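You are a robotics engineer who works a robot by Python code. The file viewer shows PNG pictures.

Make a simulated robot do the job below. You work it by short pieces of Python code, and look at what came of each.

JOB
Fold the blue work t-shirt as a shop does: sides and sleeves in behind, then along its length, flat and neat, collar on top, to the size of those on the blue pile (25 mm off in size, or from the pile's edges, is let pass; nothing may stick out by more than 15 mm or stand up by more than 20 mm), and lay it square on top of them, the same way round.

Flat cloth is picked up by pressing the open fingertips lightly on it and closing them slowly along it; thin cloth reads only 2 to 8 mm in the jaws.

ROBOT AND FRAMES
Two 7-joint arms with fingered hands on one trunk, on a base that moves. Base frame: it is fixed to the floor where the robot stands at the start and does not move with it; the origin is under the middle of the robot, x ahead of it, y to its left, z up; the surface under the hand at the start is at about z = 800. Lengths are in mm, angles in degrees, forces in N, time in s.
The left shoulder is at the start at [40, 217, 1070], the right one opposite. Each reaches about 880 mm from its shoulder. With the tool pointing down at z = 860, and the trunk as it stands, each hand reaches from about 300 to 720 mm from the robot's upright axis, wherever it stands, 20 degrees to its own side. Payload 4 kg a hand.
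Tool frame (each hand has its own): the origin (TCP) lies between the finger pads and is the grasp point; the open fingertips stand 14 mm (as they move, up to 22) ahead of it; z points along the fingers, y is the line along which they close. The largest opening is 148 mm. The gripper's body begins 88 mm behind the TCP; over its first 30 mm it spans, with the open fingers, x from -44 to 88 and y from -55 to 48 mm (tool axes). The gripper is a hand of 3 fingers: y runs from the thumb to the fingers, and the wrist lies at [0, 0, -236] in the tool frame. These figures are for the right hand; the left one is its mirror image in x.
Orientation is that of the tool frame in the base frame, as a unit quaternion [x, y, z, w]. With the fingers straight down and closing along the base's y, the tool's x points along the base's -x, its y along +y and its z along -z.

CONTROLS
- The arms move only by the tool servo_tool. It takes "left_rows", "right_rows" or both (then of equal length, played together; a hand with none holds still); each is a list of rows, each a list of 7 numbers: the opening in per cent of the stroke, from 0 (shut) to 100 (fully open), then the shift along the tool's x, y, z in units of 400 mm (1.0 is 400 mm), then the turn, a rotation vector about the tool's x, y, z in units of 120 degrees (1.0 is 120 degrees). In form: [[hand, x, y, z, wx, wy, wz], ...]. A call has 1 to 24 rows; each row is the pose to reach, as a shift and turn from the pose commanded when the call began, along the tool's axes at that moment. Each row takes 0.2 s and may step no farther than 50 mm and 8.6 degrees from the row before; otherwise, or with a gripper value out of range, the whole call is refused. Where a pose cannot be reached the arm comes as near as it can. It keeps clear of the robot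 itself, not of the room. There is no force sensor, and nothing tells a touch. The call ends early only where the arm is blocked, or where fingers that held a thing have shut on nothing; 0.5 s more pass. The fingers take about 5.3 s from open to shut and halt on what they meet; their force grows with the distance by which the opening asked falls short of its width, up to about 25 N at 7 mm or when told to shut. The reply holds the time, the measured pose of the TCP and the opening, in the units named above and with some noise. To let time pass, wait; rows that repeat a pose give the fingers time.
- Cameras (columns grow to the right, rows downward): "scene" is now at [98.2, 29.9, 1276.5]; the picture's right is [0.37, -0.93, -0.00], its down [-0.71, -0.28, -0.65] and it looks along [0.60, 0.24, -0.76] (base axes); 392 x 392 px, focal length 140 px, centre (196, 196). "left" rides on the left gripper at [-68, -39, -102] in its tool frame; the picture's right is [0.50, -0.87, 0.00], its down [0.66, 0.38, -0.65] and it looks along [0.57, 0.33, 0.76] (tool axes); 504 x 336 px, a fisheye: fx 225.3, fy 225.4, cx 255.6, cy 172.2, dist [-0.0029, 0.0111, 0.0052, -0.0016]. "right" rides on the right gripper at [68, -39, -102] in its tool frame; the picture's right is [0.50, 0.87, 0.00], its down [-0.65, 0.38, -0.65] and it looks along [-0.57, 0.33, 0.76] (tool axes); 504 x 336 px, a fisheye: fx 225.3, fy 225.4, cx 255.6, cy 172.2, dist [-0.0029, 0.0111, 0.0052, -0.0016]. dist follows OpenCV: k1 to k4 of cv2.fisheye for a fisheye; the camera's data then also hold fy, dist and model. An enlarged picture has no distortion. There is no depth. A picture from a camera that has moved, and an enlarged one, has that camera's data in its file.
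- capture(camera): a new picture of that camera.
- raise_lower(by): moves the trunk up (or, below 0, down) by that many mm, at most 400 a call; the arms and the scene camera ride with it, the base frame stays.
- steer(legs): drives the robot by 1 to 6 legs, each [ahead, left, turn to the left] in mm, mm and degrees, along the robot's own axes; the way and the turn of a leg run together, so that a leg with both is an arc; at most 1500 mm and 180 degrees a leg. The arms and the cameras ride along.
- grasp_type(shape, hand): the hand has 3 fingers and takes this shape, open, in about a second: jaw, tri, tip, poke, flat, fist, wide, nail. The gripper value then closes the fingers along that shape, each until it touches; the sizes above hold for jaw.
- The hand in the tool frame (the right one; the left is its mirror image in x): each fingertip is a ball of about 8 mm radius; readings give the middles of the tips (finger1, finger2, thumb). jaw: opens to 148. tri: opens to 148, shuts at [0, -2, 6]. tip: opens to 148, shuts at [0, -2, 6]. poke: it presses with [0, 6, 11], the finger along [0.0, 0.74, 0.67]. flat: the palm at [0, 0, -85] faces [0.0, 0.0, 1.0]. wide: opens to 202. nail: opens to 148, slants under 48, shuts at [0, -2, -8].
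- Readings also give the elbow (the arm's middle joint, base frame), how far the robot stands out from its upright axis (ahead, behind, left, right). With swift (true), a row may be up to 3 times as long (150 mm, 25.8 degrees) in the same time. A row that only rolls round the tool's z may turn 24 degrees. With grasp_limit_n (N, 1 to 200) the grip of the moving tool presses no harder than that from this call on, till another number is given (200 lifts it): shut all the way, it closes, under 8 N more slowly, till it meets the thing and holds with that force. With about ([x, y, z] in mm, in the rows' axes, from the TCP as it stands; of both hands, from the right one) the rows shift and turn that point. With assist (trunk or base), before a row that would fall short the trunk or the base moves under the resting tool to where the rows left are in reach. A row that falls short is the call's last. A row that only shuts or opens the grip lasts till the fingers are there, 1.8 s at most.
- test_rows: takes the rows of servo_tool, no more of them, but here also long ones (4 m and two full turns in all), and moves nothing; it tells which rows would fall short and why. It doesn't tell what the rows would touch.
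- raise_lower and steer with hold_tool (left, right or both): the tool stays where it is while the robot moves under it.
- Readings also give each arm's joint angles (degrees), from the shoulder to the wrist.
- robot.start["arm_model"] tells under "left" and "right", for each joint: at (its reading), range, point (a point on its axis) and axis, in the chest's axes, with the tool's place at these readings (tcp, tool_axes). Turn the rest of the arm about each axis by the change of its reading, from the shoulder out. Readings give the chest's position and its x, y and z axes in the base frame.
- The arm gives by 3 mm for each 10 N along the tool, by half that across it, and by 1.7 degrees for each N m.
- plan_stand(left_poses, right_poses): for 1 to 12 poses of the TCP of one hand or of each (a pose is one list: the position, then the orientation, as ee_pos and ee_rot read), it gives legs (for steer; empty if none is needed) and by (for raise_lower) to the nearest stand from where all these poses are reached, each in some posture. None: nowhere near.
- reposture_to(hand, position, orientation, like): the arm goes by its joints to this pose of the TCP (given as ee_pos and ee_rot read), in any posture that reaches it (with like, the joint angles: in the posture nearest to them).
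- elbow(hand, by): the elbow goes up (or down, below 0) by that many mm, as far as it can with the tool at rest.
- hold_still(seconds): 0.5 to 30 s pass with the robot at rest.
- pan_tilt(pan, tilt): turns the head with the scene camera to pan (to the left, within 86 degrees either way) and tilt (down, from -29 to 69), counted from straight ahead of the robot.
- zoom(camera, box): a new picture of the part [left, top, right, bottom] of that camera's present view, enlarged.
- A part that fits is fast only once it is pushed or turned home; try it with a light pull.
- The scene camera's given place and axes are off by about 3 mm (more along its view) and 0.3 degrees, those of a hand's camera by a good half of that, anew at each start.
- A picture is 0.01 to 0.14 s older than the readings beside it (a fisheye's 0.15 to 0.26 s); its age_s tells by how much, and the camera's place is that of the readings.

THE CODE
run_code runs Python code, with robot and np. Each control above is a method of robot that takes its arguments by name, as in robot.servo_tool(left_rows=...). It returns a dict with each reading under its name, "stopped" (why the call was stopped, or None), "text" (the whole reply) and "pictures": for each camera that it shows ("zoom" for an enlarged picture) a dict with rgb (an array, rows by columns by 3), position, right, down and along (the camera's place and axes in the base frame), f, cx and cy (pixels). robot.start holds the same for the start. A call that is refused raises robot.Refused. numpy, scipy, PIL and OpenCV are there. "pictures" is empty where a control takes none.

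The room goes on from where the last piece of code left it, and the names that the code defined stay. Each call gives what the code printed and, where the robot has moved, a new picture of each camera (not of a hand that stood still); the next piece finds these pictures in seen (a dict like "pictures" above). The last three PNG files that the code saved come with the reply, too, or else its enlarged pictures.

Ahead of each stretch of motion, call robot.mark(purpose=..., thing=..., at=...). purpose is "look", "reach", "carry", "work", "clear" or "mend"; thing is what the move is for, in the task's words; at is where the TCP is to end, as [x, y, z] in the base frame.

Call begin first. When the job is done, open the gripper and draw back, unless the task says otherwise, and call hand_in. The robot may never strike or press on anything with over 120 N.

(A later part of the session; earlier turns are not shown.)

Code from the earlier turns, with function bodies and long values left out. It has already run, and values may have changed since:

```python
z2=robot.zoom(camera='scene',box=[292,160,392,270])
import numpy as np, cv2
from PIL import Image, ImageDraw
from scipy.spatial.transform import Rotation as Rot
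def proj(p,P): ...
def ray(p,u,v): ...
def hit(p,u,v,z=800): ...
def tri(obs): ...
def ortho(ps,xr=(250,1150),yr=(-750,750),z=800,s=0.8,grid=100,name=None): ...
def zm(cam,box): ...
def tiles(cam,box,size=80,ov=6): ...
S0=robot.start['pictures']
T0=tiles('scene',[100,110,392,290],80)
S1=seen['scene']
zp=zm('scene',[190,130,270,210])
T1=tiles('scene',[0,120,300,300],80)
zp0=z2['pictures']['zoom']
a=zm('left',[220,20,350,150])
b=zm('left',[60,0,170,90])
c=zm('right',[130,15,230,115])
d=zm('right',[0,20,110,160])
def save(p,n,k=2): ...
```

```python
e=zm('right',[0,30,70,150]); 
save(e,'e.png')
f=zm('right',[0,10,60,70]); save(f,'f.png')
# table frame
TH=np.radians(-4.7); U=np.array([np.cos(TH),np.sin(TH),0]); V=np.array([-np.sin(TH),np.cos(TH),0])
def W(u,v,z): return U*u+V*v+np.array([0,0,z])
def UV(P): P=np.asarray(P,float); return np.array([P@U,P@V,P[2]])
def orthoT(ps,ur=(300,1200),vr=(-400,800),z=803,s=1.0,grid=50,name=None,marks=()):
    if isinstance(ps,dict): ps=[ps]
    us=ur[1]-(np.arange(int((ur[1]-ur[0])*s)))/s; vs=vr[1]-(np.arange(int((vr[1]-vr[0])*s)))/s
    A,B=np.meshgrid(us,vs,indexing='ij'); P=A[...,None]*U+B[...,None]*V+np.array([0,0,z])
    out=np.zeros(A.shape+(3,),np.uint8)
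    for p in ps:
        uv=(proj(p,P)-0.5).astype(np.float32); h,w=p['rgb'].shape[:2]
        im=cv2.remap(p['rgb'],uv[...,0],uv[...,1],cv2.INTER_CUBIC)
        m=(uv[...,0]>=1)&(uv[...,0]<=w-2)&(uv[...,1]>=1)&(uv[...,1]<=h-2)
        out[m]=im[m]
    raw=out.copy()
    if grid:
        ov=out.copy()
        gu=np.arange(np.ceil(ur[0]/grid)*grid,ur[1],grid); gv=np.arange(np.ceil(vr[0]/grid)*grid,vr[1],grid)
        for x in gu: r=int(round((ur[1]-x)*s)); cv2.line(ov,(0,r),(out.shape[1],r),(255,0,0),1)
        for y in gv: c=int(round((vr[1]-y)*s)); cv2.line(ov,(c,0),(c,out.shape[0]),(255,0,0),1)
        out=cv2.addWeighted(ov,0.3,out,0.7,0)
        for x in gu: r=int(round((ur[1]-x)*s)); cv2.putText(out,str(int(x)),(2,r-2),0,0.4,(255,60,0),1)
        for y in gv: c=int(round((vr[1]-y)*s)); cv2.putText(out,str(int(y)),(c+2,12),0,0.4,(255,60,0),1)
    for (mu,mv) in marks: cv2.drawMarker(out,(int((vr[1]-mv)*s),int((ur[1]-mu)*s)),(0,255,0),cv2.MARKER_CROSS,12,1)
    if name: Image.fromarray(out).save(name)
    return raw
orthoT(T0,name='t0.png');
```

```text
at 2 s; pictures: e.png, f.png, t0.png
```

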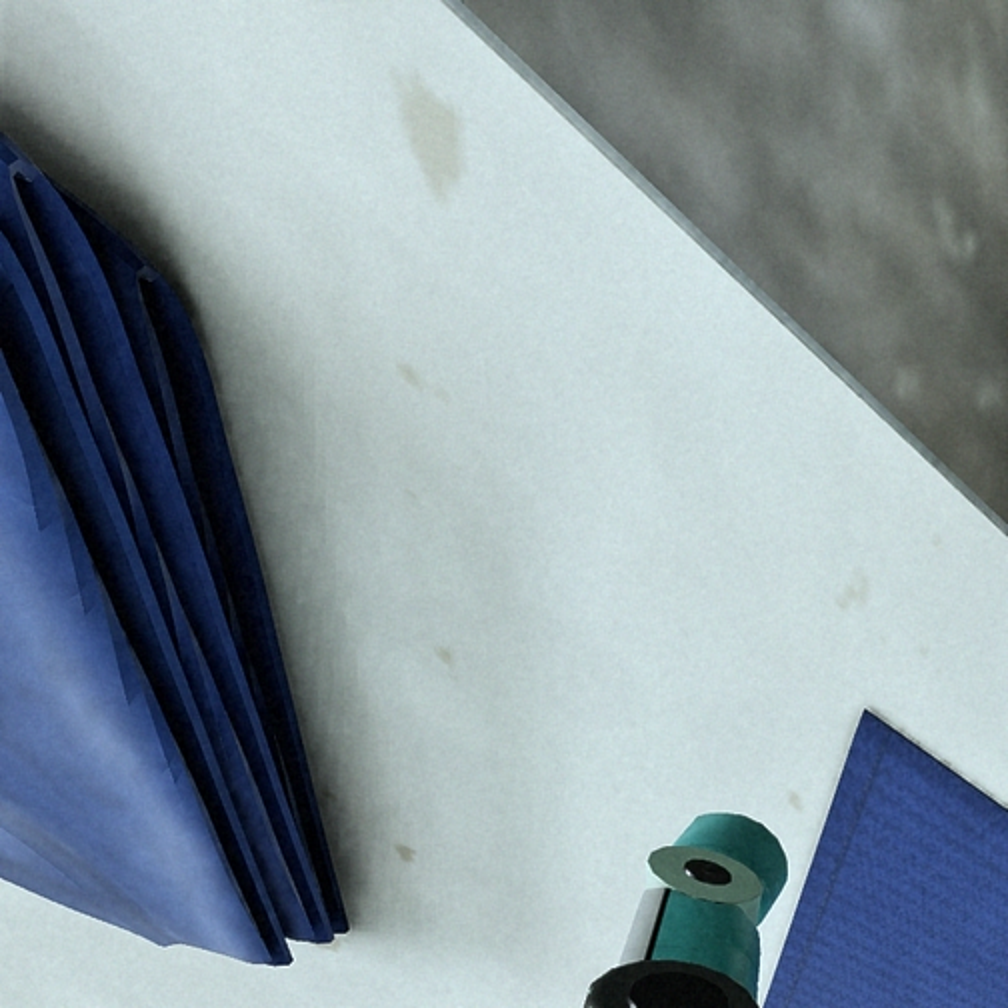

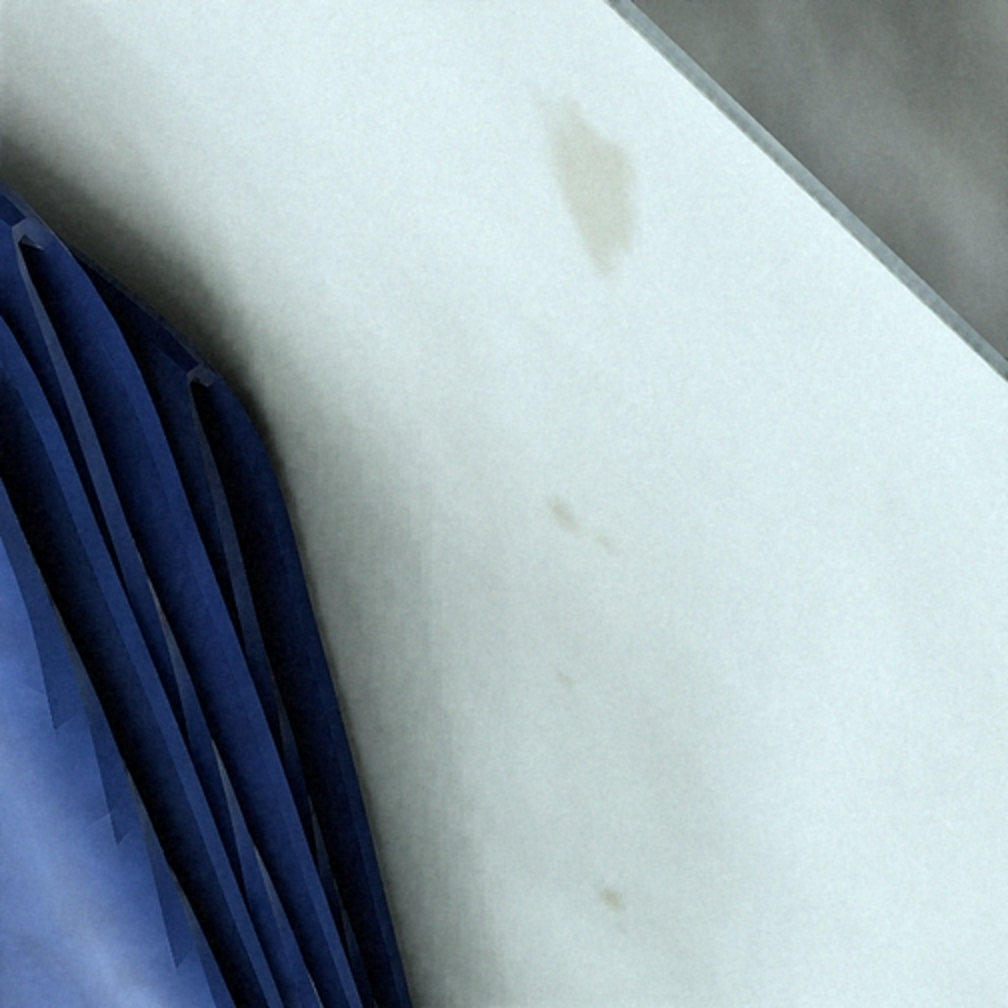

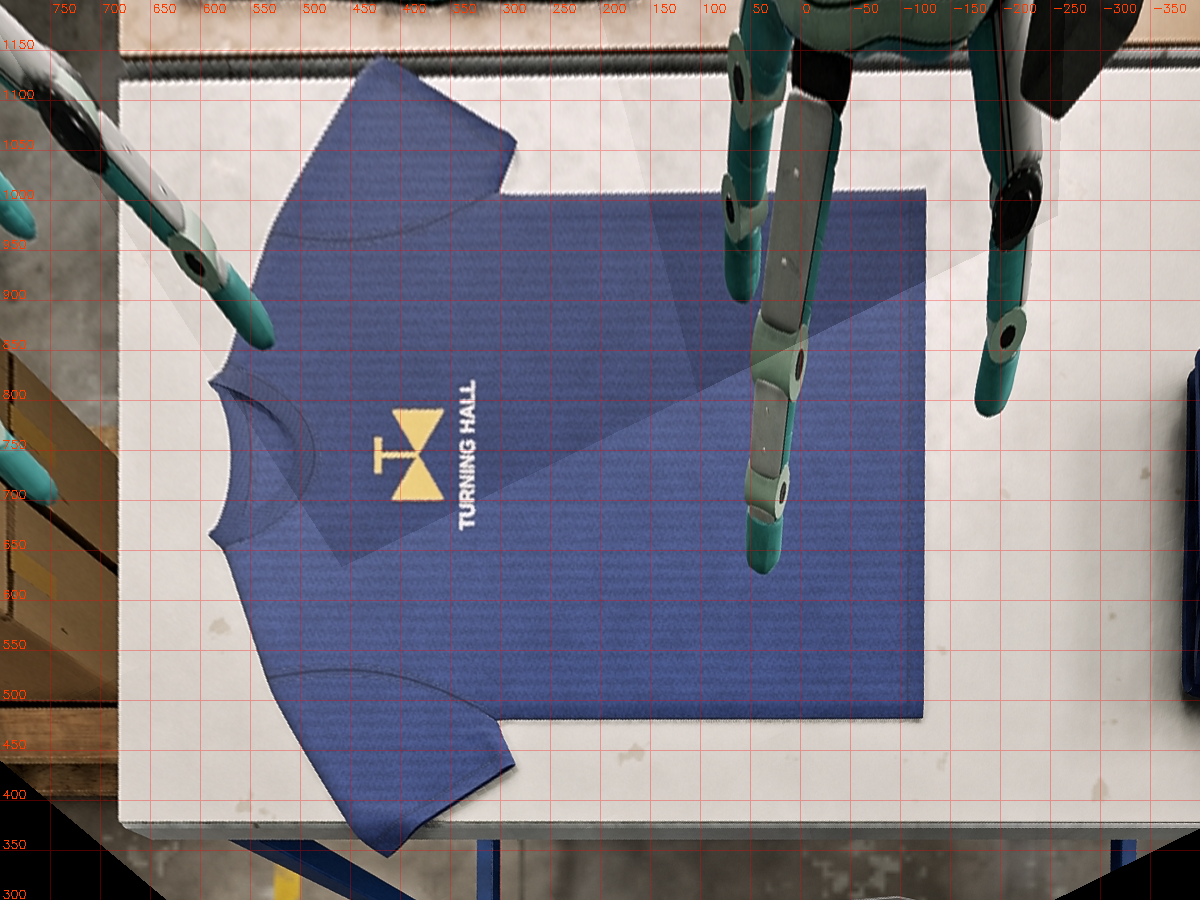

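```python
np.set_printoptions(precision=1,suppress=True)
for nm,o in [('bottom near-left',[(f,200/2,375/2),(zp0,855/3,905/3),(zp,520/3,878/3)]),
             ('2nd near-left',[(f,22/2,228/2),(zp0,941/3,917/3),(zp,560/3,860/3)]),
             ('top far-left',[(e,288/2,962/2),(zp0,736/3,208/3),(zp,113/3,366/3)]),
             ('2nd far-left',[(e,332/2,938/2),(zp0,686/3,253/3),(zp,114/3,425/3)]),
             ('collar left',[(e,163/2,945/2),(zp0,915/3,205/3),(zp,215/3,307/3)])]:
    X,res=tri(o); print(nm,UV(X),res)
for z in (845,855,865):
    print(z,[ (n,UV(hit(zp,u/3,v/3,z))[:2]) for n,u,v in [('nl',552,790),('fl',120,352),('cl',215,307),('cr',497,240),('fr',660,218),('near',945,665)]])
orthoT([zp],ur=(400,900),vr=(-750,-300),z=855,s=2,name='pt.png');
```

```text
bottom near-left [ 493.9 -374.6  821.1] [array([-0.9,  0.3]), array([1.7, 1.9]), array([-1.7, -0.1])]
2nd near-left [ 481.7 -378.1  840.8] [array([4.3, 2. ]), array([1.7, 3.4]), array([-1.8, -2.5])]
top far-left [ 808.6 -376.5  849.2] [array([-0.9,  0.8]), array([0.6, 1.6]), array([-1.1, -0. ])]
2nd far-left [ 795.4 -369.9  830.2] [array([-1.9,  1.1]), array([0.4, 2.5]), array([-1.8, -0.1])]
collar left [ 837.8 -439.8  849.7] [array([-2.8,  1.1]), array([-1.4,  3.2]), array([-1.2, -1. ])]
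845 [('nl', array([ 504.1, -391.6])), ('fl', array([ 824.3, -388.9])), ('cl', array([ 842.7, -444.3])), ('cr', array([ 844.9, -592.9])), ('fr', array([ 831.7, -675.3])), ('near', array([ 502.6, -555.9]))]
855 [('nl', array([ 494.9, -383.3])), ('fl', array([ 807.8, -380.7])), ('cl', array([ 825.7, -434.9])), ('cr', array([ 827.8, -580.1])), ('fr', array([ 815. , -660.6])), ('near', array([ 493.4, -544. ]))]
865 [('nl', array([ 485.6, -375.1])), ('fl', array([ 791.2, -372.6])), ('cl', array([ 808.7, -425.4])), ('cr', array([ 810.8, -567.3])), ('fr', array([ 798.2, -645.8])), ('near', array([ 484.2, -532. ]))]
at 2 s; pictures: pt.png
```

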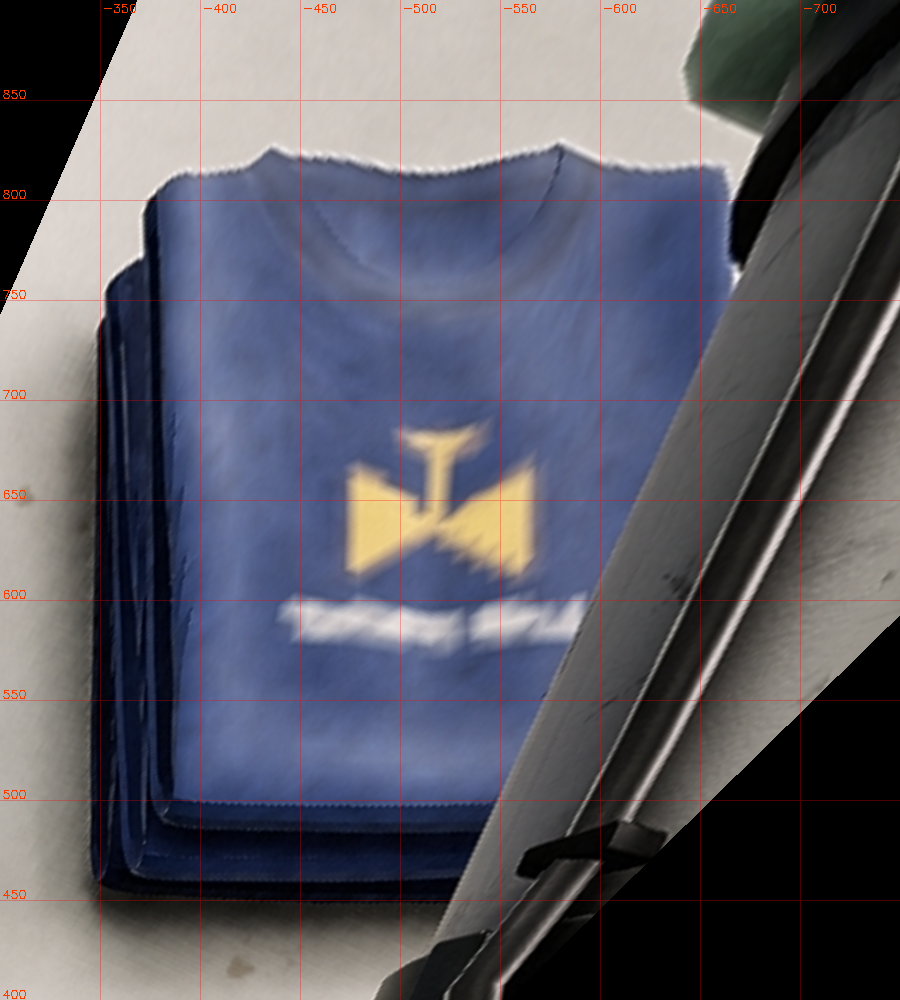

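```python
print({k:v for k,v in S1.items() if k!='rgb'})
g=zm('scene',[50,230,270,392]); save(g,'g.png',3)
h=zm('right',[270,0,420,80]); save(h,'h.png')
i=zm('left',[300,60,504,336]); save(i,'i.png')
```

```text
{'position': array([  96.5,  -39.1, 1282.7]), 'right': array([-0.5, -0.9,  0. ]), 'down': array([-0.6,  0.4, -0.7]), 'along': array([ 0.6, -0.4, -0.7]), 'f': 140.2, 'cx': 196.0, 'cy': 196.0, 'age_s': 0.04}
at 2 s; pictures: g.png, h.png, i.png
```

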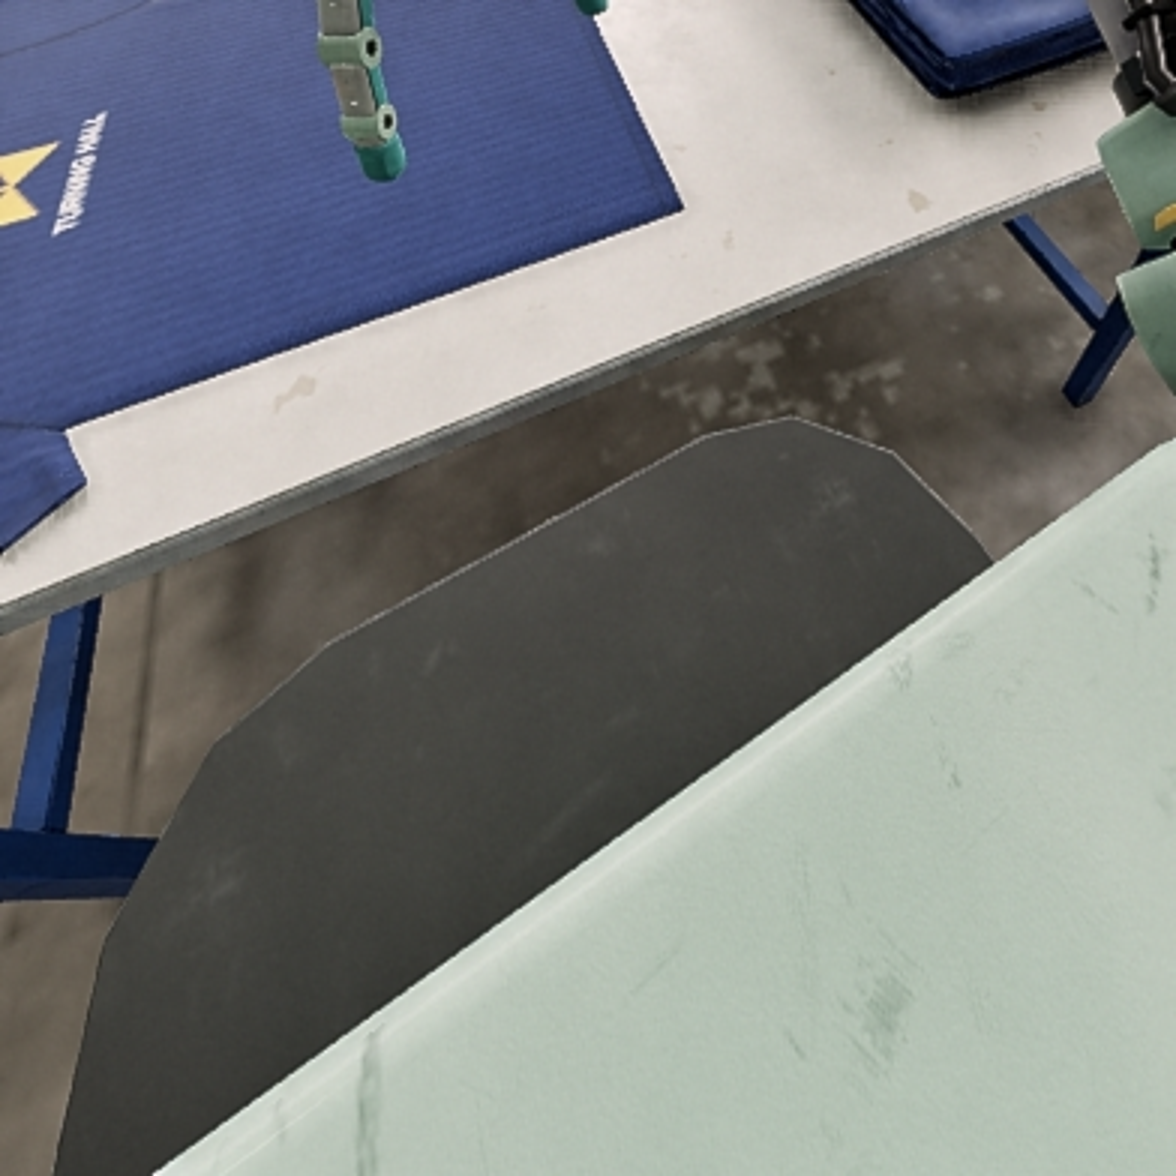

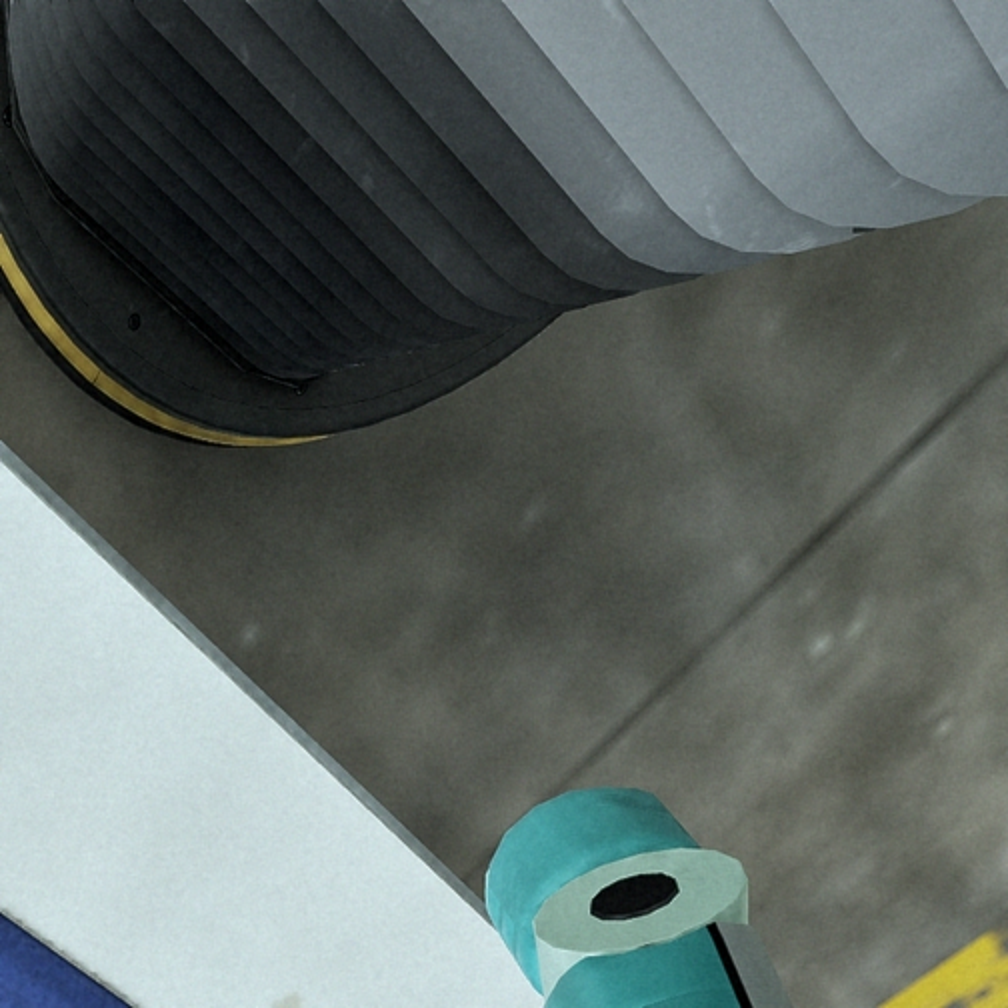

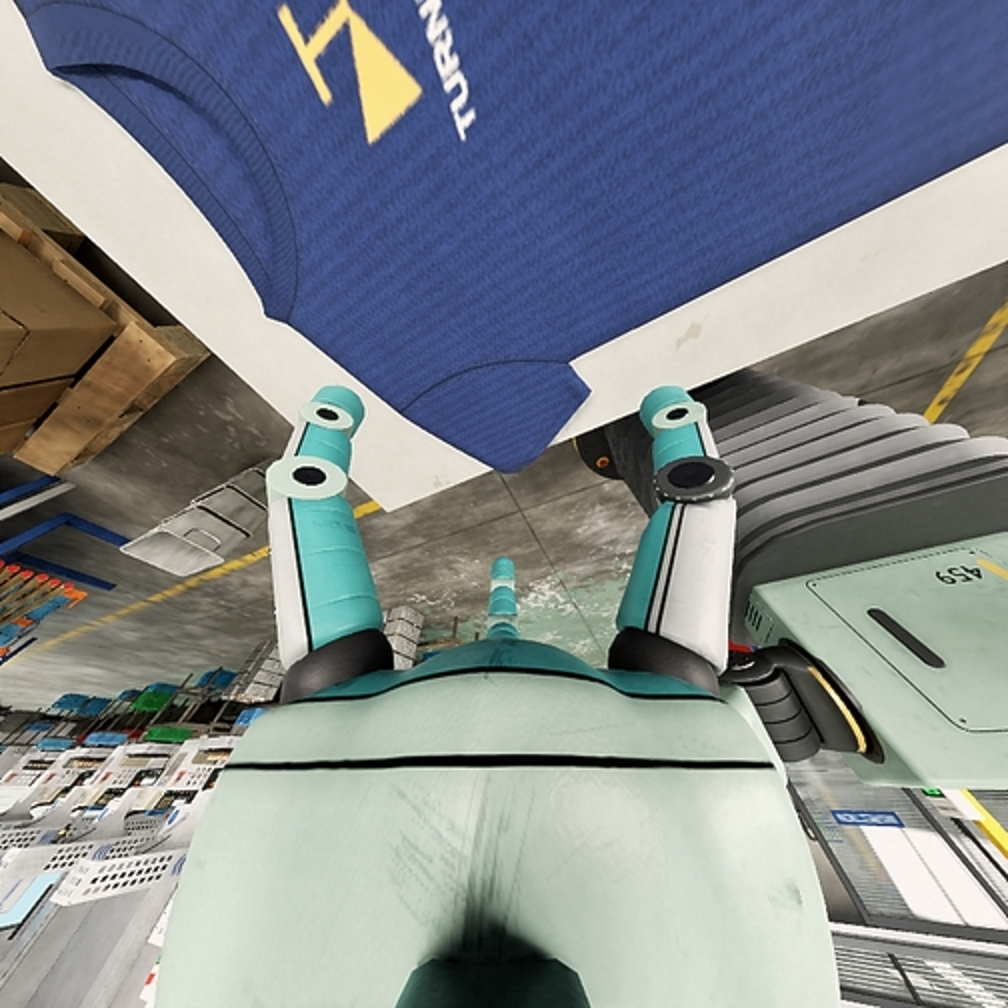

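```python
Z=np.array([0,0,1.])
def Rtool(yaw,tu=0,tv=0):
    """tool down; yaw = direction of tool y, deg from +v counter-clockwise; tu: fingers lean toward +u; tv: toward +v"""
    y=np.cos(np.radians(yaw))*V-np.sin(np.radians(yaw))*U; z=-Z; x=np.cross(y,z)
    R=Rot.from_matrix(np.stack([x,y,z],1))
    return Rot.from_rotvec(U*np.radians(tv))*Rot.from_rotvec(-V*np.radians(tu))*R
print(Rtool(0,30,0).apply([0,0,1])@U, Rtool(0,0,30).apply([0,0,1])@V)
def pose(u,v,z,yaw,tu=0,tv=0): return list(W(u,v,z))+list(Rtool(yaw,tu,tv).as_quat())
Lp=[pose(597,545,818,180),pose(750,535,1095,180,30),pose(440,535,822,180,25),pose(715,545,818,180),pose(450,535,1065,180),pose(740,535,822,180)]
Rp=[pose(597,-115,818,0),pose(750,-105,1095,0,30),pose(440,-105,822,0,25),pose(715,-115,818,0),pose(450,-105,1065,0),pose(740,-105,822,0)]
ps=robot.plan_stand(left_poses=Lp,right_poses=Rp); print(ps['text'] if ps else None)
AM=robot.start['arm_model']
def fk(side,q):
    m=AM[side]; T=np.eye(4); pts=[]
    for i in range(7):
        a=np.array(m['axis'][i]);a/=np.linalg.norm(a);p=np.array(m['point'][i])
        pts.append(T[:3,:3]@p+T[:3,3])
        R=Rot.from_rotvec(a*np.radians(q[i]-m['at'][i])).as_matrix(); M=np.eye(4);M[:3,:3]=R;M[:3,3]=p-R@p
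        T=T@M
    return T[:3,:3]@np.array(m['tcp'])+T[:3,3], T[:3,:3]@np.array(m['tool_axes']).T, pts
from scipy.optimize import least_squares
def ik(side,P,R,q0,base=(85,215,0),zc=1069):
    Rb=Rot.from_euler('z',TH+np.radians(base[2])).as_matrix(); o=W(base[0],base[1],zc)+Rb@np.array([7.6,1.4,0])
    Pc=Rb.T@(np.array(P)-o); Rc=Rb.T@R.as_matrix(); rg=np.array(AM[side]['range'])
    def f(q):
        p,r,_=fk(side,q); return np.r_[p-Pc,300*Rot.from_matrix(r@Rc.T).as_rotvec(),0.01*(q-q0)]
    s=least_squares(f,np.clip(q0,rg[:,0]+2.1,rg[:,1]-2.1),bounds=(rg[:,0]+2,rg[:,1]-2)); return s.x,np.linalg.norm(s.fun[:6])
for side,PP in (('left',Lp),('right',Rp)):
    q=np.array(AM[side]['at'])
    if side=='left': q[6]+=170
    for p in PP:
        q,e_=ik(side,p[:3],Rot.from_quat(p[3:]),q); print(side,q,round(e_,1))
```

```text
0.5 0.5000000000000001
legs: None
by: None
left [  99.3   52.3 -107.7   95.  -113.6   95.   102.7] 0.0
left [ 119.7   40.1 -101.    70.  -115.    95.3   90.8] 0.0
left [  21.4   62.5  -13.4  142.  -162.   127.9   96.5] 32.5
left [  75.    31.4  -56.5   55.5 -162.   129.3   60.8] 0.0
left [ 112.8   60.2  -73.3  113.5 -134.5  162.    79.6] 0.0
left [  83.5   27.5  -74.2   43.  -142.   116.2   65.4] 0.0
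right [  92.8   53.2  -97.6   95.  -120.5  102.2   99.8] 0.0
right [ 115.1   40.4  -91.8   69.9 -123.2  101.6   88.1] 0.0
right [ 119.9   76.8 -132.7  142.  -139.    78.3  137.5] 32.6
right [  97.5   33.2 -113.1   55.5 -101.9   93.8   81.2] 0.0
right [ 139.8   59.8 -109.5  113.4 -104.5  129.3   96.5] 0.0
right [  94.5   27.3 -108.7   43.  -105.1   98.6   73.8] 0.0
at 2 s; pictures: scene
```

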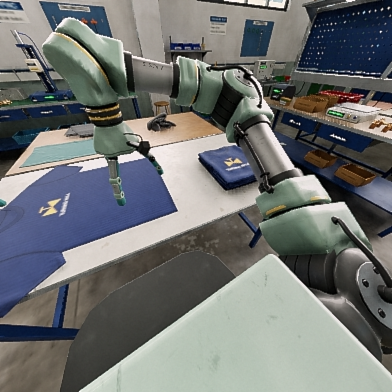

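```python
Lp=[pose(597,545,818,180),pose(760,535,1095,180,30),pose(600,535,940,180,25),pose(440,535,822,180,20),pose(715,545,818,180),pose(450,535,1065,180),pose(750,535,822,180)]
Rp=[pose(597,-115,818,0),pose(760,-105,1095,0,30),pose(600,-105,940,0,25),pose(440,-105,822,0,20),pose(715,-115,818,0),pose(450,-105,1065,0),pose(750,-105,822,0)]
for base,zc in (((80,215,0),1189),((60,215,0),1169)):
  print(base,zc)
  for side,PP in (('left',Lp),('right',Rp)):
    q=np.array(AM[side]['at'])
    if side=='left': q[6]+=170
    for p in PP:
        q,e_=ik(side,p[:3],Rot.from_quat(p[3:]),q,base,zc); print(side,q,round(e_,1))
ps=robot.plan_stand(left_poses=Lp,right_poses=Rp); print(ps['text'] if ps else None)
```

```text
(80, 215, 0) 1189
left [  84.    49.2 -106.8   88.4 -116.6   81.4  107.1] 0.0
left [ 106.6   43.8  -99.1   77.9 -119.7   83.3  101.8] 0.0
left [  94.    62.4 -102.9  117.2 -137.    79.8  128.2] 0.0
left [  80.3   71.9 -116.3  138.  -162.    76.4  148.9] 0.9
left [  77.9   29.8  -93.5   44.8 -117.5   90.8   78.4] 0.0
left [ 105.4   66.5  -86.2  124.6 -119.   126.2  105.2] 0.0
left [  77.8   13.9  -90.5   11.  -116.5   92.8   59.3] 2.9
right [  78.3   50.1  -97.4   88.5 -122.9   87.8  104.2] 0.0
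right [ 101.7   44.1  -90.1   77.8 -126.6   89.3   98.7] 0.0
right [  86.9   62.9  -93.4  117.2 -139.8   84.9  124.3] 0.0
right [  80.2   72.1 -116.   138.1 -162.    76.7  148.6] 0.7
right [  77.9   29.9  -93.4   44.8 -117.7   91.    78.4] 0.0
right [ 105.5   66.5  -86.2  124.5 -119.1  126.5  105. ] 0.0
right [  77.5   13.9  -86.    11.  -121.4   93.5   59. ] 2.8
(60, 215, 0) 1169
left [  86.3   47.3 -106.6   84.3 -114.6   83.9  103.3] 0.0
left [ 107.9   40.   -99.3   69.7 -117.1   84.1   96.6] 0.0
left [  96.5   60.4 -102.3  113.1 -133.5   80.7  124.7] 0.0
left [  80.3   71.7 -110.1  136.6 -156.6   78.9  143.9] 0.0
left [  79.1   24.8  -90.7   33.5 -119.5   94.7   70.4] 0.0
left [ 106.1   63.7  -84.6  119.1 -120.8  130.5  100.4] 0.0
left [  80.4   13.6  -98.    10.9 -109.3   92.5   59.6] 15.3
right [  80.7   48.1  -97.    84.3 -121.6   90.4  100.4] 0.0
right [ 103.3   40.3  -90.2   69.6 -124.8   90.1   93.8] 0.0
right [  89.4   60.9  -92.6  113.  -136.9   86.2  120.7] 0.0
right [  72.5   72.5 -100.6  136.7 -157.    81.9  140.2] 0.0
right [  78.    24.8  -86.    33.5 -124.5   96.7   69.5] 0.0
right [ 103.1   63.5  -80.5  119.1 -123.5  133.8   98.6] 0.0
right [  78.8   13.6  -77.4   10.9 -130.9   95.4   58.3] 15.3
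legs: None
by: None
at 2 s; pictures: scene
```

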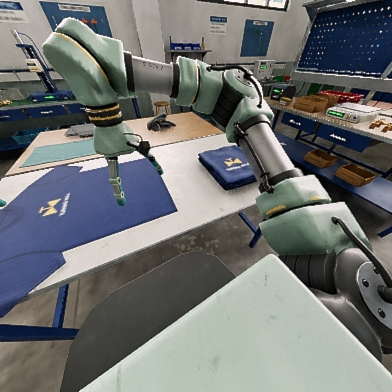

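```python
ST={}
def show(r,keys=('time_s','stopped')):
    ST['r']=r
    print('t',r['time_s'],'stopped',r['stopped'],'base',UV(list(r['robot x, y, heading'][:2])+[0])[:2],r['robot x, y, heading'][2],'chest z',r['chest position'][2])
    for s in('left','right'):
        print(s,'uvz',UV(r[s+'_ee_pos']),'w',r[s+'_gripper_width'],'tips',r[s+'_fingertips'],'q',r[s+'_joint angles'])
tgt=W(78,215,0)[:2]; cur=np.array([-2.6,-0.1]); dth=-4.7-0.2
a_=np.radians(-(0.2+dth/2)); dl=np.array([[np.cos(a_),-np.sin(a_)],[np.sin(a_),np.cos(a_)]])@(tgt-cur)
print(dl)
robot.mark(purpose='reach',thing='blue work t-shirt',at=list(W(597,545,818)))
r=robot.steer(legs=[[float(dl[0]),float(dl[1]),dth]]); show(r)
r=robot.raise_lower(by=60); show(r)
r=robot.pan_tilt(pan=0,tilt=45); show(r)
```

```text
[ 89.7 211.7]
t 3.8 stopped None base [ 84.2 215.8] -4.8 chest z 1069.3
left uvz [ 614.   559.3 1035.3] w 147.9 tips [[-71.0, 41.1, 6.4], [71.4, 40.3, 6.4], [0.3, -81.9, 5.7]] q [126.0, 45.3, -113.3, 78.2, -108.5, 121.7, -102.2]
right uvz [ 533.6  176.3 1039.3] w 147.9 tips [[71.3, 40.9, 5.3], [-71.0, 41.4, 5.6], [-0.3, -82.5, 5.8]] q [113.4, 17.6, -84.5, 93.1, -111.0, 125.7, 124.7]
t 5.2 stopped None base [ 84.1 215.8] -4.8 chest z 1128.2
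left uvz [ 613.8  558.6 1094.2] w 147.9 tips [[-71.0, 41.1, 6.4], [71.4, 40.3, 6.4], [0.3, -81.9, 5.7]] q [125.9, 45.4, -113.3, 78.4, -108.6, 121.6, -102.2]
right uvz [ 533.5  175.4 1097.9] w 147.9 tips [[71.3, 40.9, 5.3], [-71.0, 41.4, 5.6], [-0.3, -82.5, 5.8]] q [113.2, 17.6, -84.3, 93.2, -111.2, 125.8, 124.8]
t 6.6 stopped None base [ 84.1 215.8] -4.8 chest z 1128.2
left uvz [ 613.6  558.1 1094.9] w 147.9 tips [[-71.0, 41.1, 6.4], [71.4, 40.3, 6.4], [0.3, -81.9, 5.7]] q [126.0, 45.3, -113.3, 78.3, -108.6, 121.6, -102.2]
right uvz [ 533.   175.3 1098.6] w 147.9 tips [[71.3, 40.9, 5.3], [-71.0, 41.4, 5.6], [-0.3, -82.5, 5.8]] q [113.3, 17.5, -84.3, 93.1, -111.2, 125.8, 124.7]
at 7 s; pictures: scene, right, left
```

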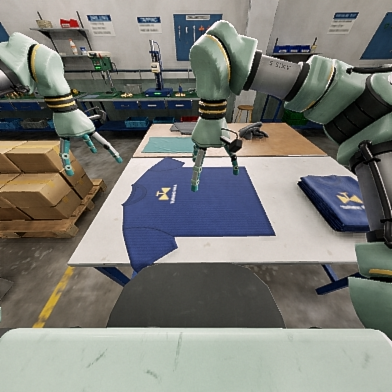

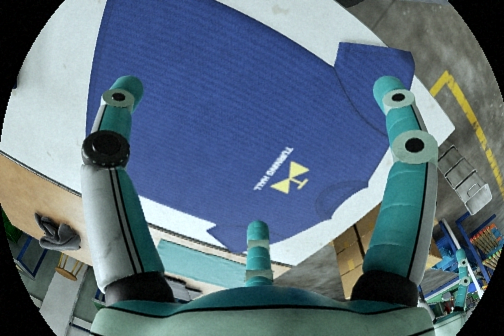

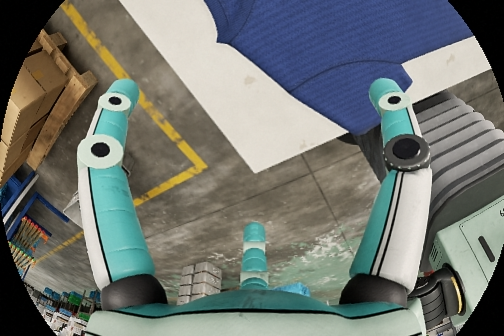

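```python
S2=dict(seen)
T2=tiles('scene',[65,140,392,280],72)
orthoT(T2,name='t2.png');
zq=zm('scene',[292,160,372,240]); save(zq,'zq.png',3)
orthoT([zq],ur=(400,900),vr=(-750,-300),z=855,s=2,name='pt.png');
```

```text
at 7 s; pictures: t2.png, zq.png, pt.png
```

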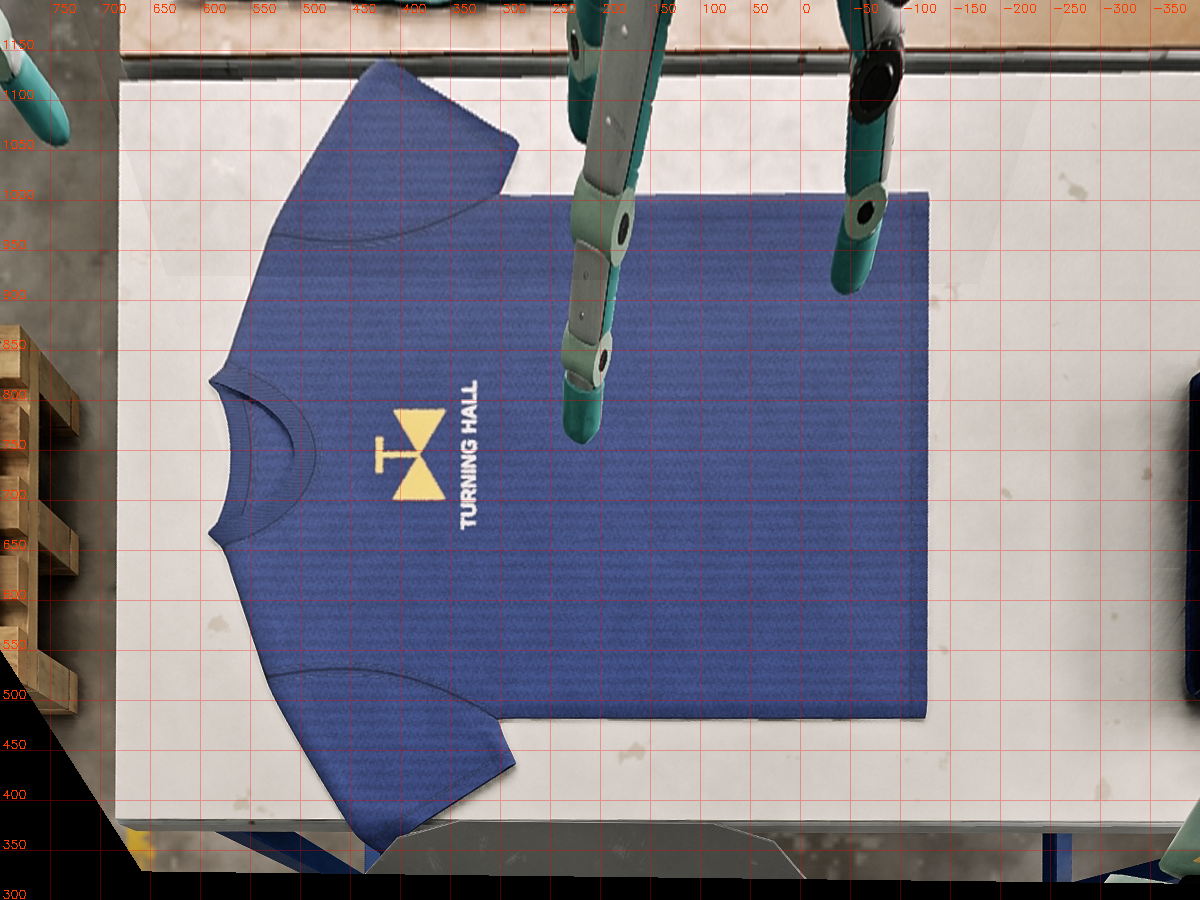

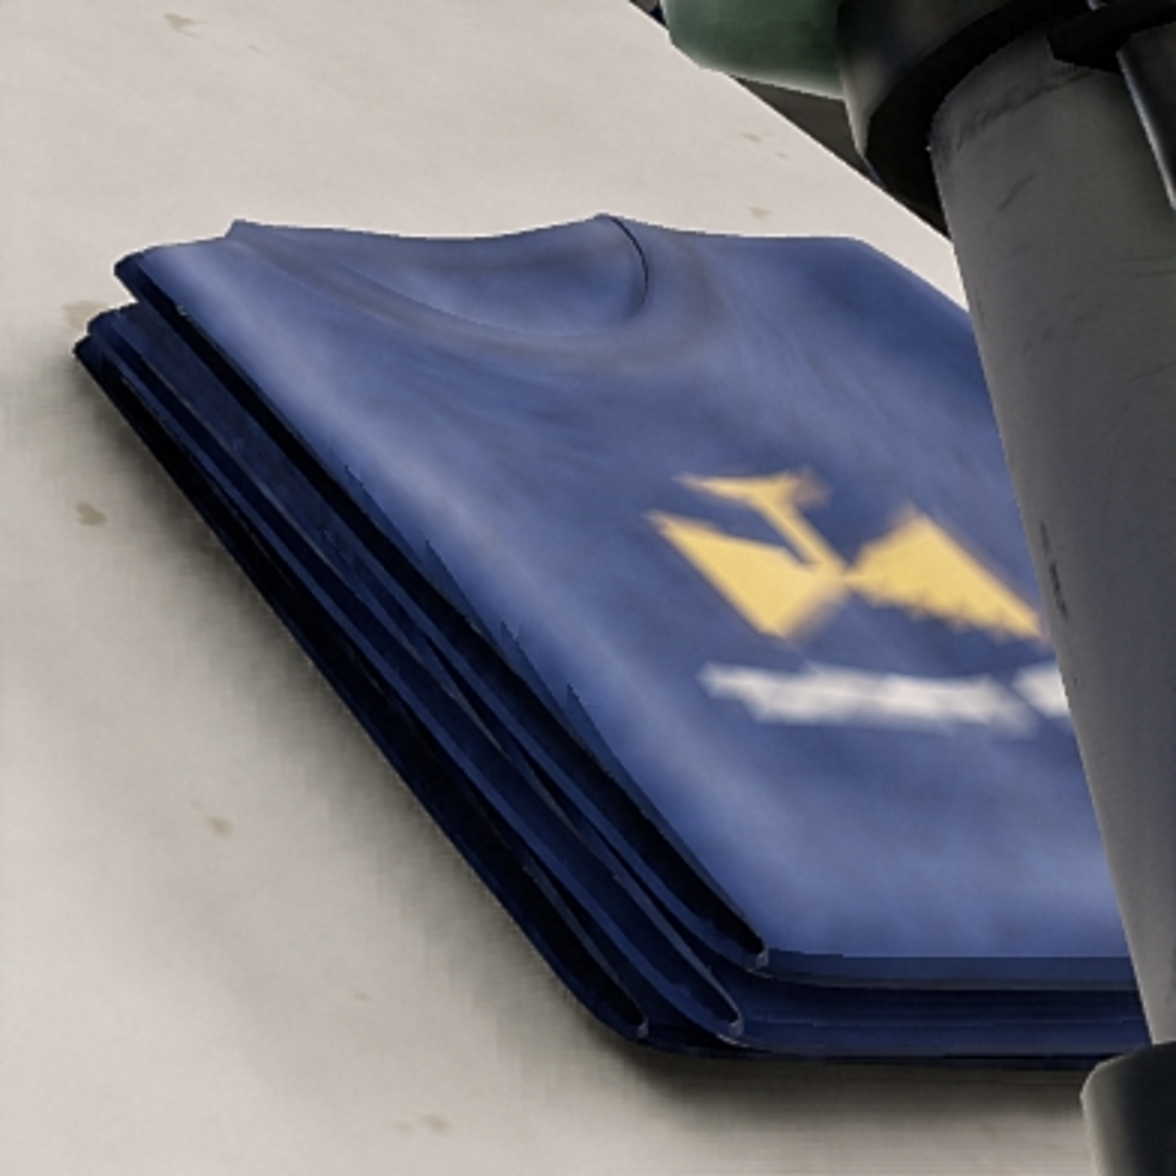

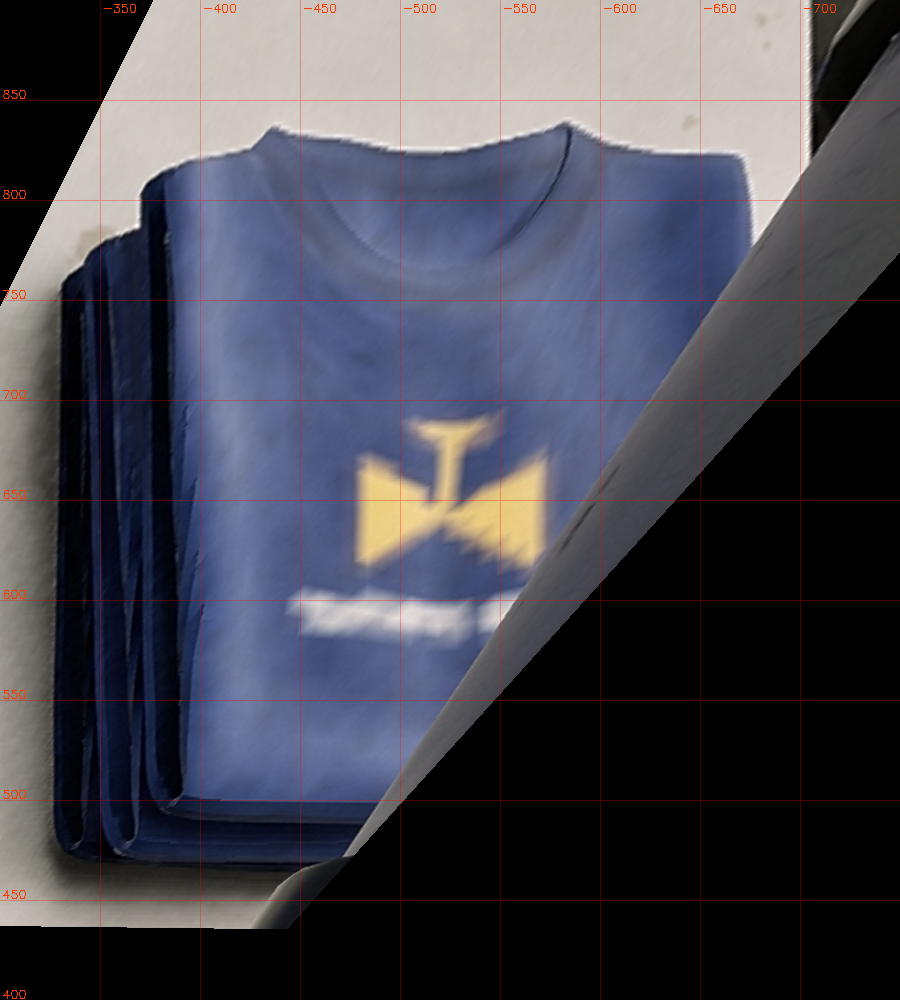

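```python
from scipy.spatial.transform import Slerp
CMD={}
def sync(r=None):
    r=r or ST['r']
    for s in('left','right'): CMD[s]=(np.array(r[s+'_ee_pos'],float),Rot.from_quat(r[s+'_ee_rot']))
sync()
def torows(side,traj):
    P0,R0=CMD[side]; rows=[]
    for g,P,R in traj:
        d=R0.inv().apply(P-P0)/400; w=np.degrees((R0.inv()*R).as_rotvec())/120
        rows.append([float(g)]+[float(x) for x in d]+[float(x) for x in w])
    return rows
def T(g,u,v,z,yaw,tu=0,tv=0): return (g,W(u,v,z),Rtool(yaw,tu,tv))
def play(L=None,R=None,test=False,**kw):
    a={}
    if L: a['left_rows']=torows('left',L)
    if R: a['right_rows']=torows('right',R)
    if test:
        r=robot.test_rows(**a); print(r['text']); return r
    r=robot.servo_tool(**a,**kw)
    if L: CMD['left']=(L[-1][1],L[-1][2])
    if R: CMD['right']=(R[-1][1],R[-1][2])
    show(r)
    extra=[l for l in r['text'].split('\n') if not any(l.startswith(k) for k in('time_s','left_','right_','trunk','robot x','stands','chest','head'))]
    if extra: print('TEXT',extra)
    return r
def ease(n):
    t=np.arange(1,n+1)/n; return 0.5*t+0.5*(3*t**2-2*t**3)
def lerp(a,b,ts): a=np.array(a,float);b=np.array(b,float); return [a+(b-a)*t for t in ts]
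UF=594; W0=40
l0=UV(CMD['left'][0]); r0=UV(CMD['right'][0])
ts=np.arange(1,23)/22
L=[];R=[]
for t,te in zip(ts,ease(22)):
    pl=l0+(np.array([UF,549,875])-l0)*te
    pr=r0+(np.array([UF,-122,875])-r0)*np.array([te,min(1,te*1.1),te])
    g=max(W0,100-(100-W0)*t*1.2)
    L.append(T(g,*pl,180*t)); R.append(T(g,*pr,0))
play(L,R,test=True);
```

```text
left hand would fall short: row 22 (row 22: joint 7 at its end (1 is at the shoulder); short by 1.0 mm and 80.0 degrees; another posture of the arm reaches the last pose; with assist the robot looks for a place from which the rows are in reach)
left fingertips at the last pose, as now bent (base frame): [[561.0, 463.0, 871.0], [703.0, 451.0, 871.0], [642.0, 579.0, 871.0]]
right fingertips at the last pose, as now bent (base frame): [[513.0, -124.0, 870.0], [655.0, -136.0, 870.0], [574.0, -253.0, 870.0]]
at 7 s; pictures: scene
```

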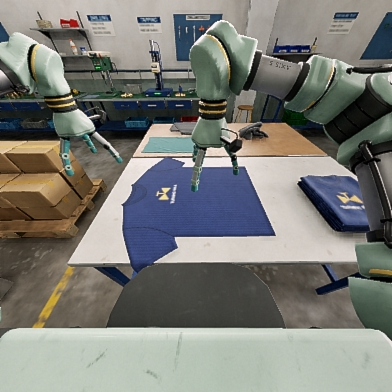

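```python
L=[];R=[]
for t,te in zip(ts,ease(22)):
    pl=l0+(np.array([UF,549,875])-l0)*te
    pr=r0+(np.array([UF,-122,875])-r0)*np.array([te,min(1,te*1.1),te])
    g=max(W0,100-(100-W0)*t*1.2)
    L.append(T(g,*pl,176*t)); R.append(T(g,*pr,0))
t_=play(L,R,test=True)
if 'short' not in t_['text'].replace('none would fall short',''):
    robot.mark(purpose='reach',thing='blue work t-shirt, near fold line at shoulder and hem',at=list(W(UF,549,875)))
    r=play(L,R)
```

```text
every row is in reach
left fingertips at the last pose, as now bent (base frame): [[559.0, 468.0, 871.0], [699.0, 447.0, 871.0], [648.0, 579.0, 871.0]]
right fingertips at the last pose, as now bent (base frame): [[513.0, -124.0, 870.0], [655.0, -136.0, 870.0], [574.0, -253.0, 870.0]]
t 12.1 stopped None base [ 84.1 215.8] -4.8 chest z 1128.2
left uvz [593.  548.2 877.1] w 59.0 tips [[-32.1, 17.9, 5.9], [31.7, 18.7, 6.1], [0.2, -36.9, 5.8]] q [86.5, 55.0, -87.2, 96.5, -127.4, 109.4, 92.9]
right uvz [ 593.2 -123.3  876. ] w 59.5 tips [[31.5, 19.3, 6.2], [-32.1, 18.2, 6.4], [0.3, -37.5, 5.9]] q [92.3, 53.7, -96.1, 94.7, -121.4, 103.1, 98.0]
TEXT ["left joints allow a turn about the tool's z of: [270.0, -100.0]", "right joints allow a turn about the tool's z of: [100.0, -270.0]"]
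at 12 s; pictures: scene, right, left
```

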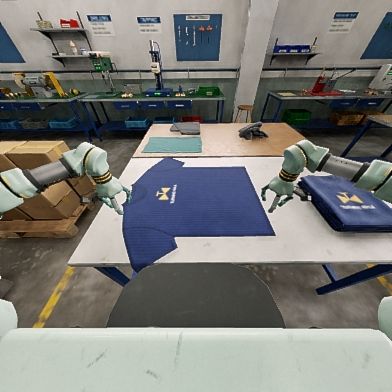

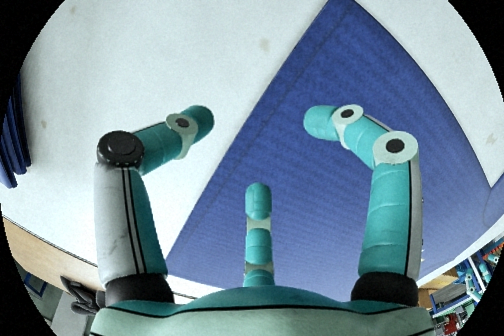

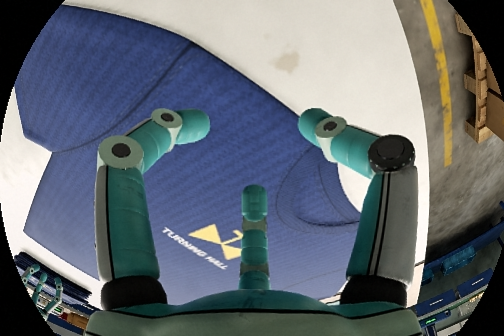

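```python
S3=dict(seen)
ra=zm('right',[200,0,380,180]); la=zm('left',[210,10,370,170])
def blob(p,X,rad=16,dark=True):
    # centroid of a stain, measured in an ortho patch round X
    s=4; g=np.arange(-rad*s,rad*s)/s; A,B=np.meshgrid(g,g,indexing='ij')
    P=X+A[...,None]*U+B[...,None]*V; uv=(proj(p,P)-0.5).astype(np.float32)
    im=cv2.remap(p['rgb'],uv[...,0],uv[...,1],cv2.INTER_CUBIC).astype(float)[...,2]
    im=cv2.GaussianBlur(im,(0,0),3); bg=np.percentile(im,70); w=np.clip(bg-im-0.35*(bg-im.min()),0,None)
    c=X+((A*w).sum()*U+(B*w).sum()*V)/w.sum(); return proj(p,c)
X=hit(S3['right'],264,44,800); print(UV(X))
o=[(p,*blob(p,X,12)) for p in (ra,d,e)]; Xr,res=tri(o); print('right cam',UV(Xr),res)
X=hit(S3['left'],285,62,800); print(UV(X))
o=[(p,*blob(p,X,20)) for p in (la,S2['left'])]; Xl,res=tri(o); print('left cam',UV(Xl),res)
orthoT([S3['right'],ra],ur=(450,700),vr=(-220,30),z=802,s=3,name='r.png',marks=[(UF,-122),(UF-33,-103),(UF+33,-103)]);
orthoT([S3['left'],la],ur=(450,700),vr=(400,650),z=802,s=3,name='l.png',marks=[(UF,549),(UF-33,530),(UF+33,530)]);
```

```text
[ 545.2 -144.9  800. ]
right cam [ 545.6 -143.9  800.4] [array([0.2, 1.2]), array([ 0. , -0.1]), array([-0.1, -0.3])]
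[575.  589.1 800. ]
left cam [577.4 591.8 797.8] [array([ 4., -1.]), array([ 0.7, -0.2])]
at 12 s; pictures: r.png, l.png
```

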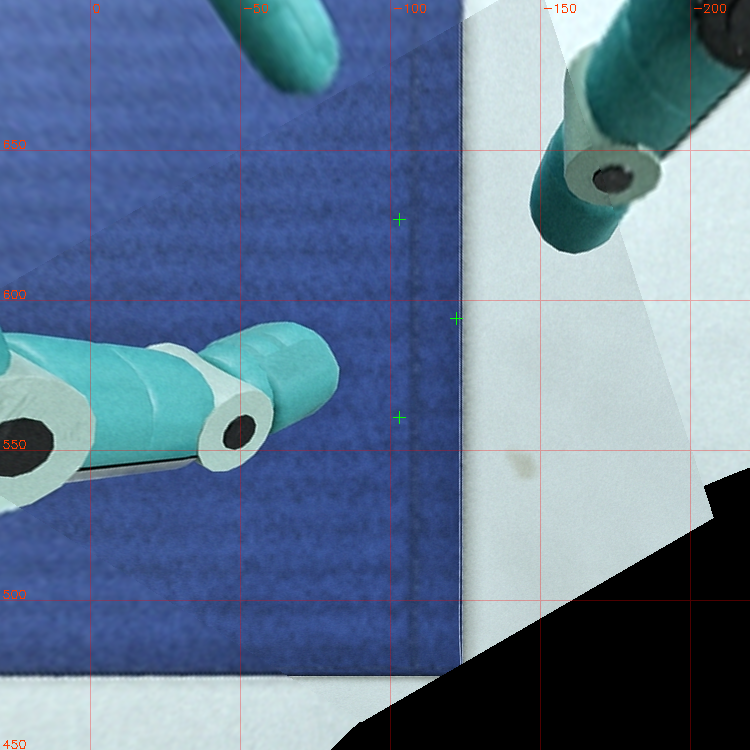

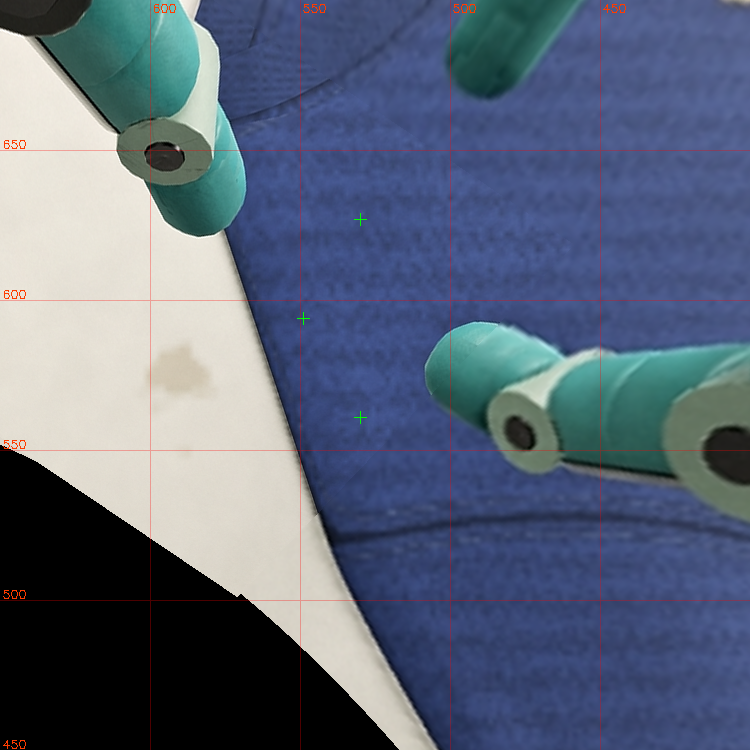

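```python
sync(); UF=590
l0=UV(CMD['left'][0]); r0=UV(CMD['right'][0])
L=[];R=[]
for t in (0.3,0.6,0.82,0.95,1.0):
    L.append(T(W0,*(l0+(np.array([UF,557,817.0])-l0)*t),176+4*t)); R.append(T(W0,*(r0+(np.array([UF,-121,817.0])-r0)*t),0))
robot.mark(purpose='reach',thing='blue work t-shirt, near fold line at shoulder and hem',at=list(W(UF,557,815)))
r=play(L,R)
def tipsW(r,s): return np.array([UV(np.array(r[s+'_ee_pos'])+Rot.from_quat(r[s+'_ee_rot']).apply(t)) for t in r[s+'_fingertips']])
print(tipsW(r,'left'),tipsW(r,'right'))
```

```text
t 13.4 stopped None base [ 84.1 215.8] -4.8 chest z 1128.2
left uvz [589.8 557.  817.2] w 59.0 tips [[-32.1, 17.9, 5.9], [31.7, 18.7, 6.1], [0.2, -36.9, 5.8]] q [78.4, 55.3, -86.1, 94.9, -128.9, 102.3, 98.2]
right uvz [ 589.5 -120.6  817.6] w 59.5 tips [[31.5, 19.3, 6.2], [-32.1, 18.2, 6.4], [0.3, -37.5, 5.9]] q [84.8, 53.2, -95.6, 94.3, -123.3, 96.3, 101.7]
TEXT ["left joints allow a turn about the tool's z of: [280.0, -90.0]", "right joints allow a turn about the tool's z of: [90.0, -280.0]"]
[[557.6 539.3 811.5]
 [621.4 538.1 811. ]
 [590.2 593.9 811.3]] [[ 557.9 -101.4  811.3]
 [ 621.5 -102.3  811.3]
 [ 589.3 -158.1  811.7]]
at 13 s; pictures: scene, right, left
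```

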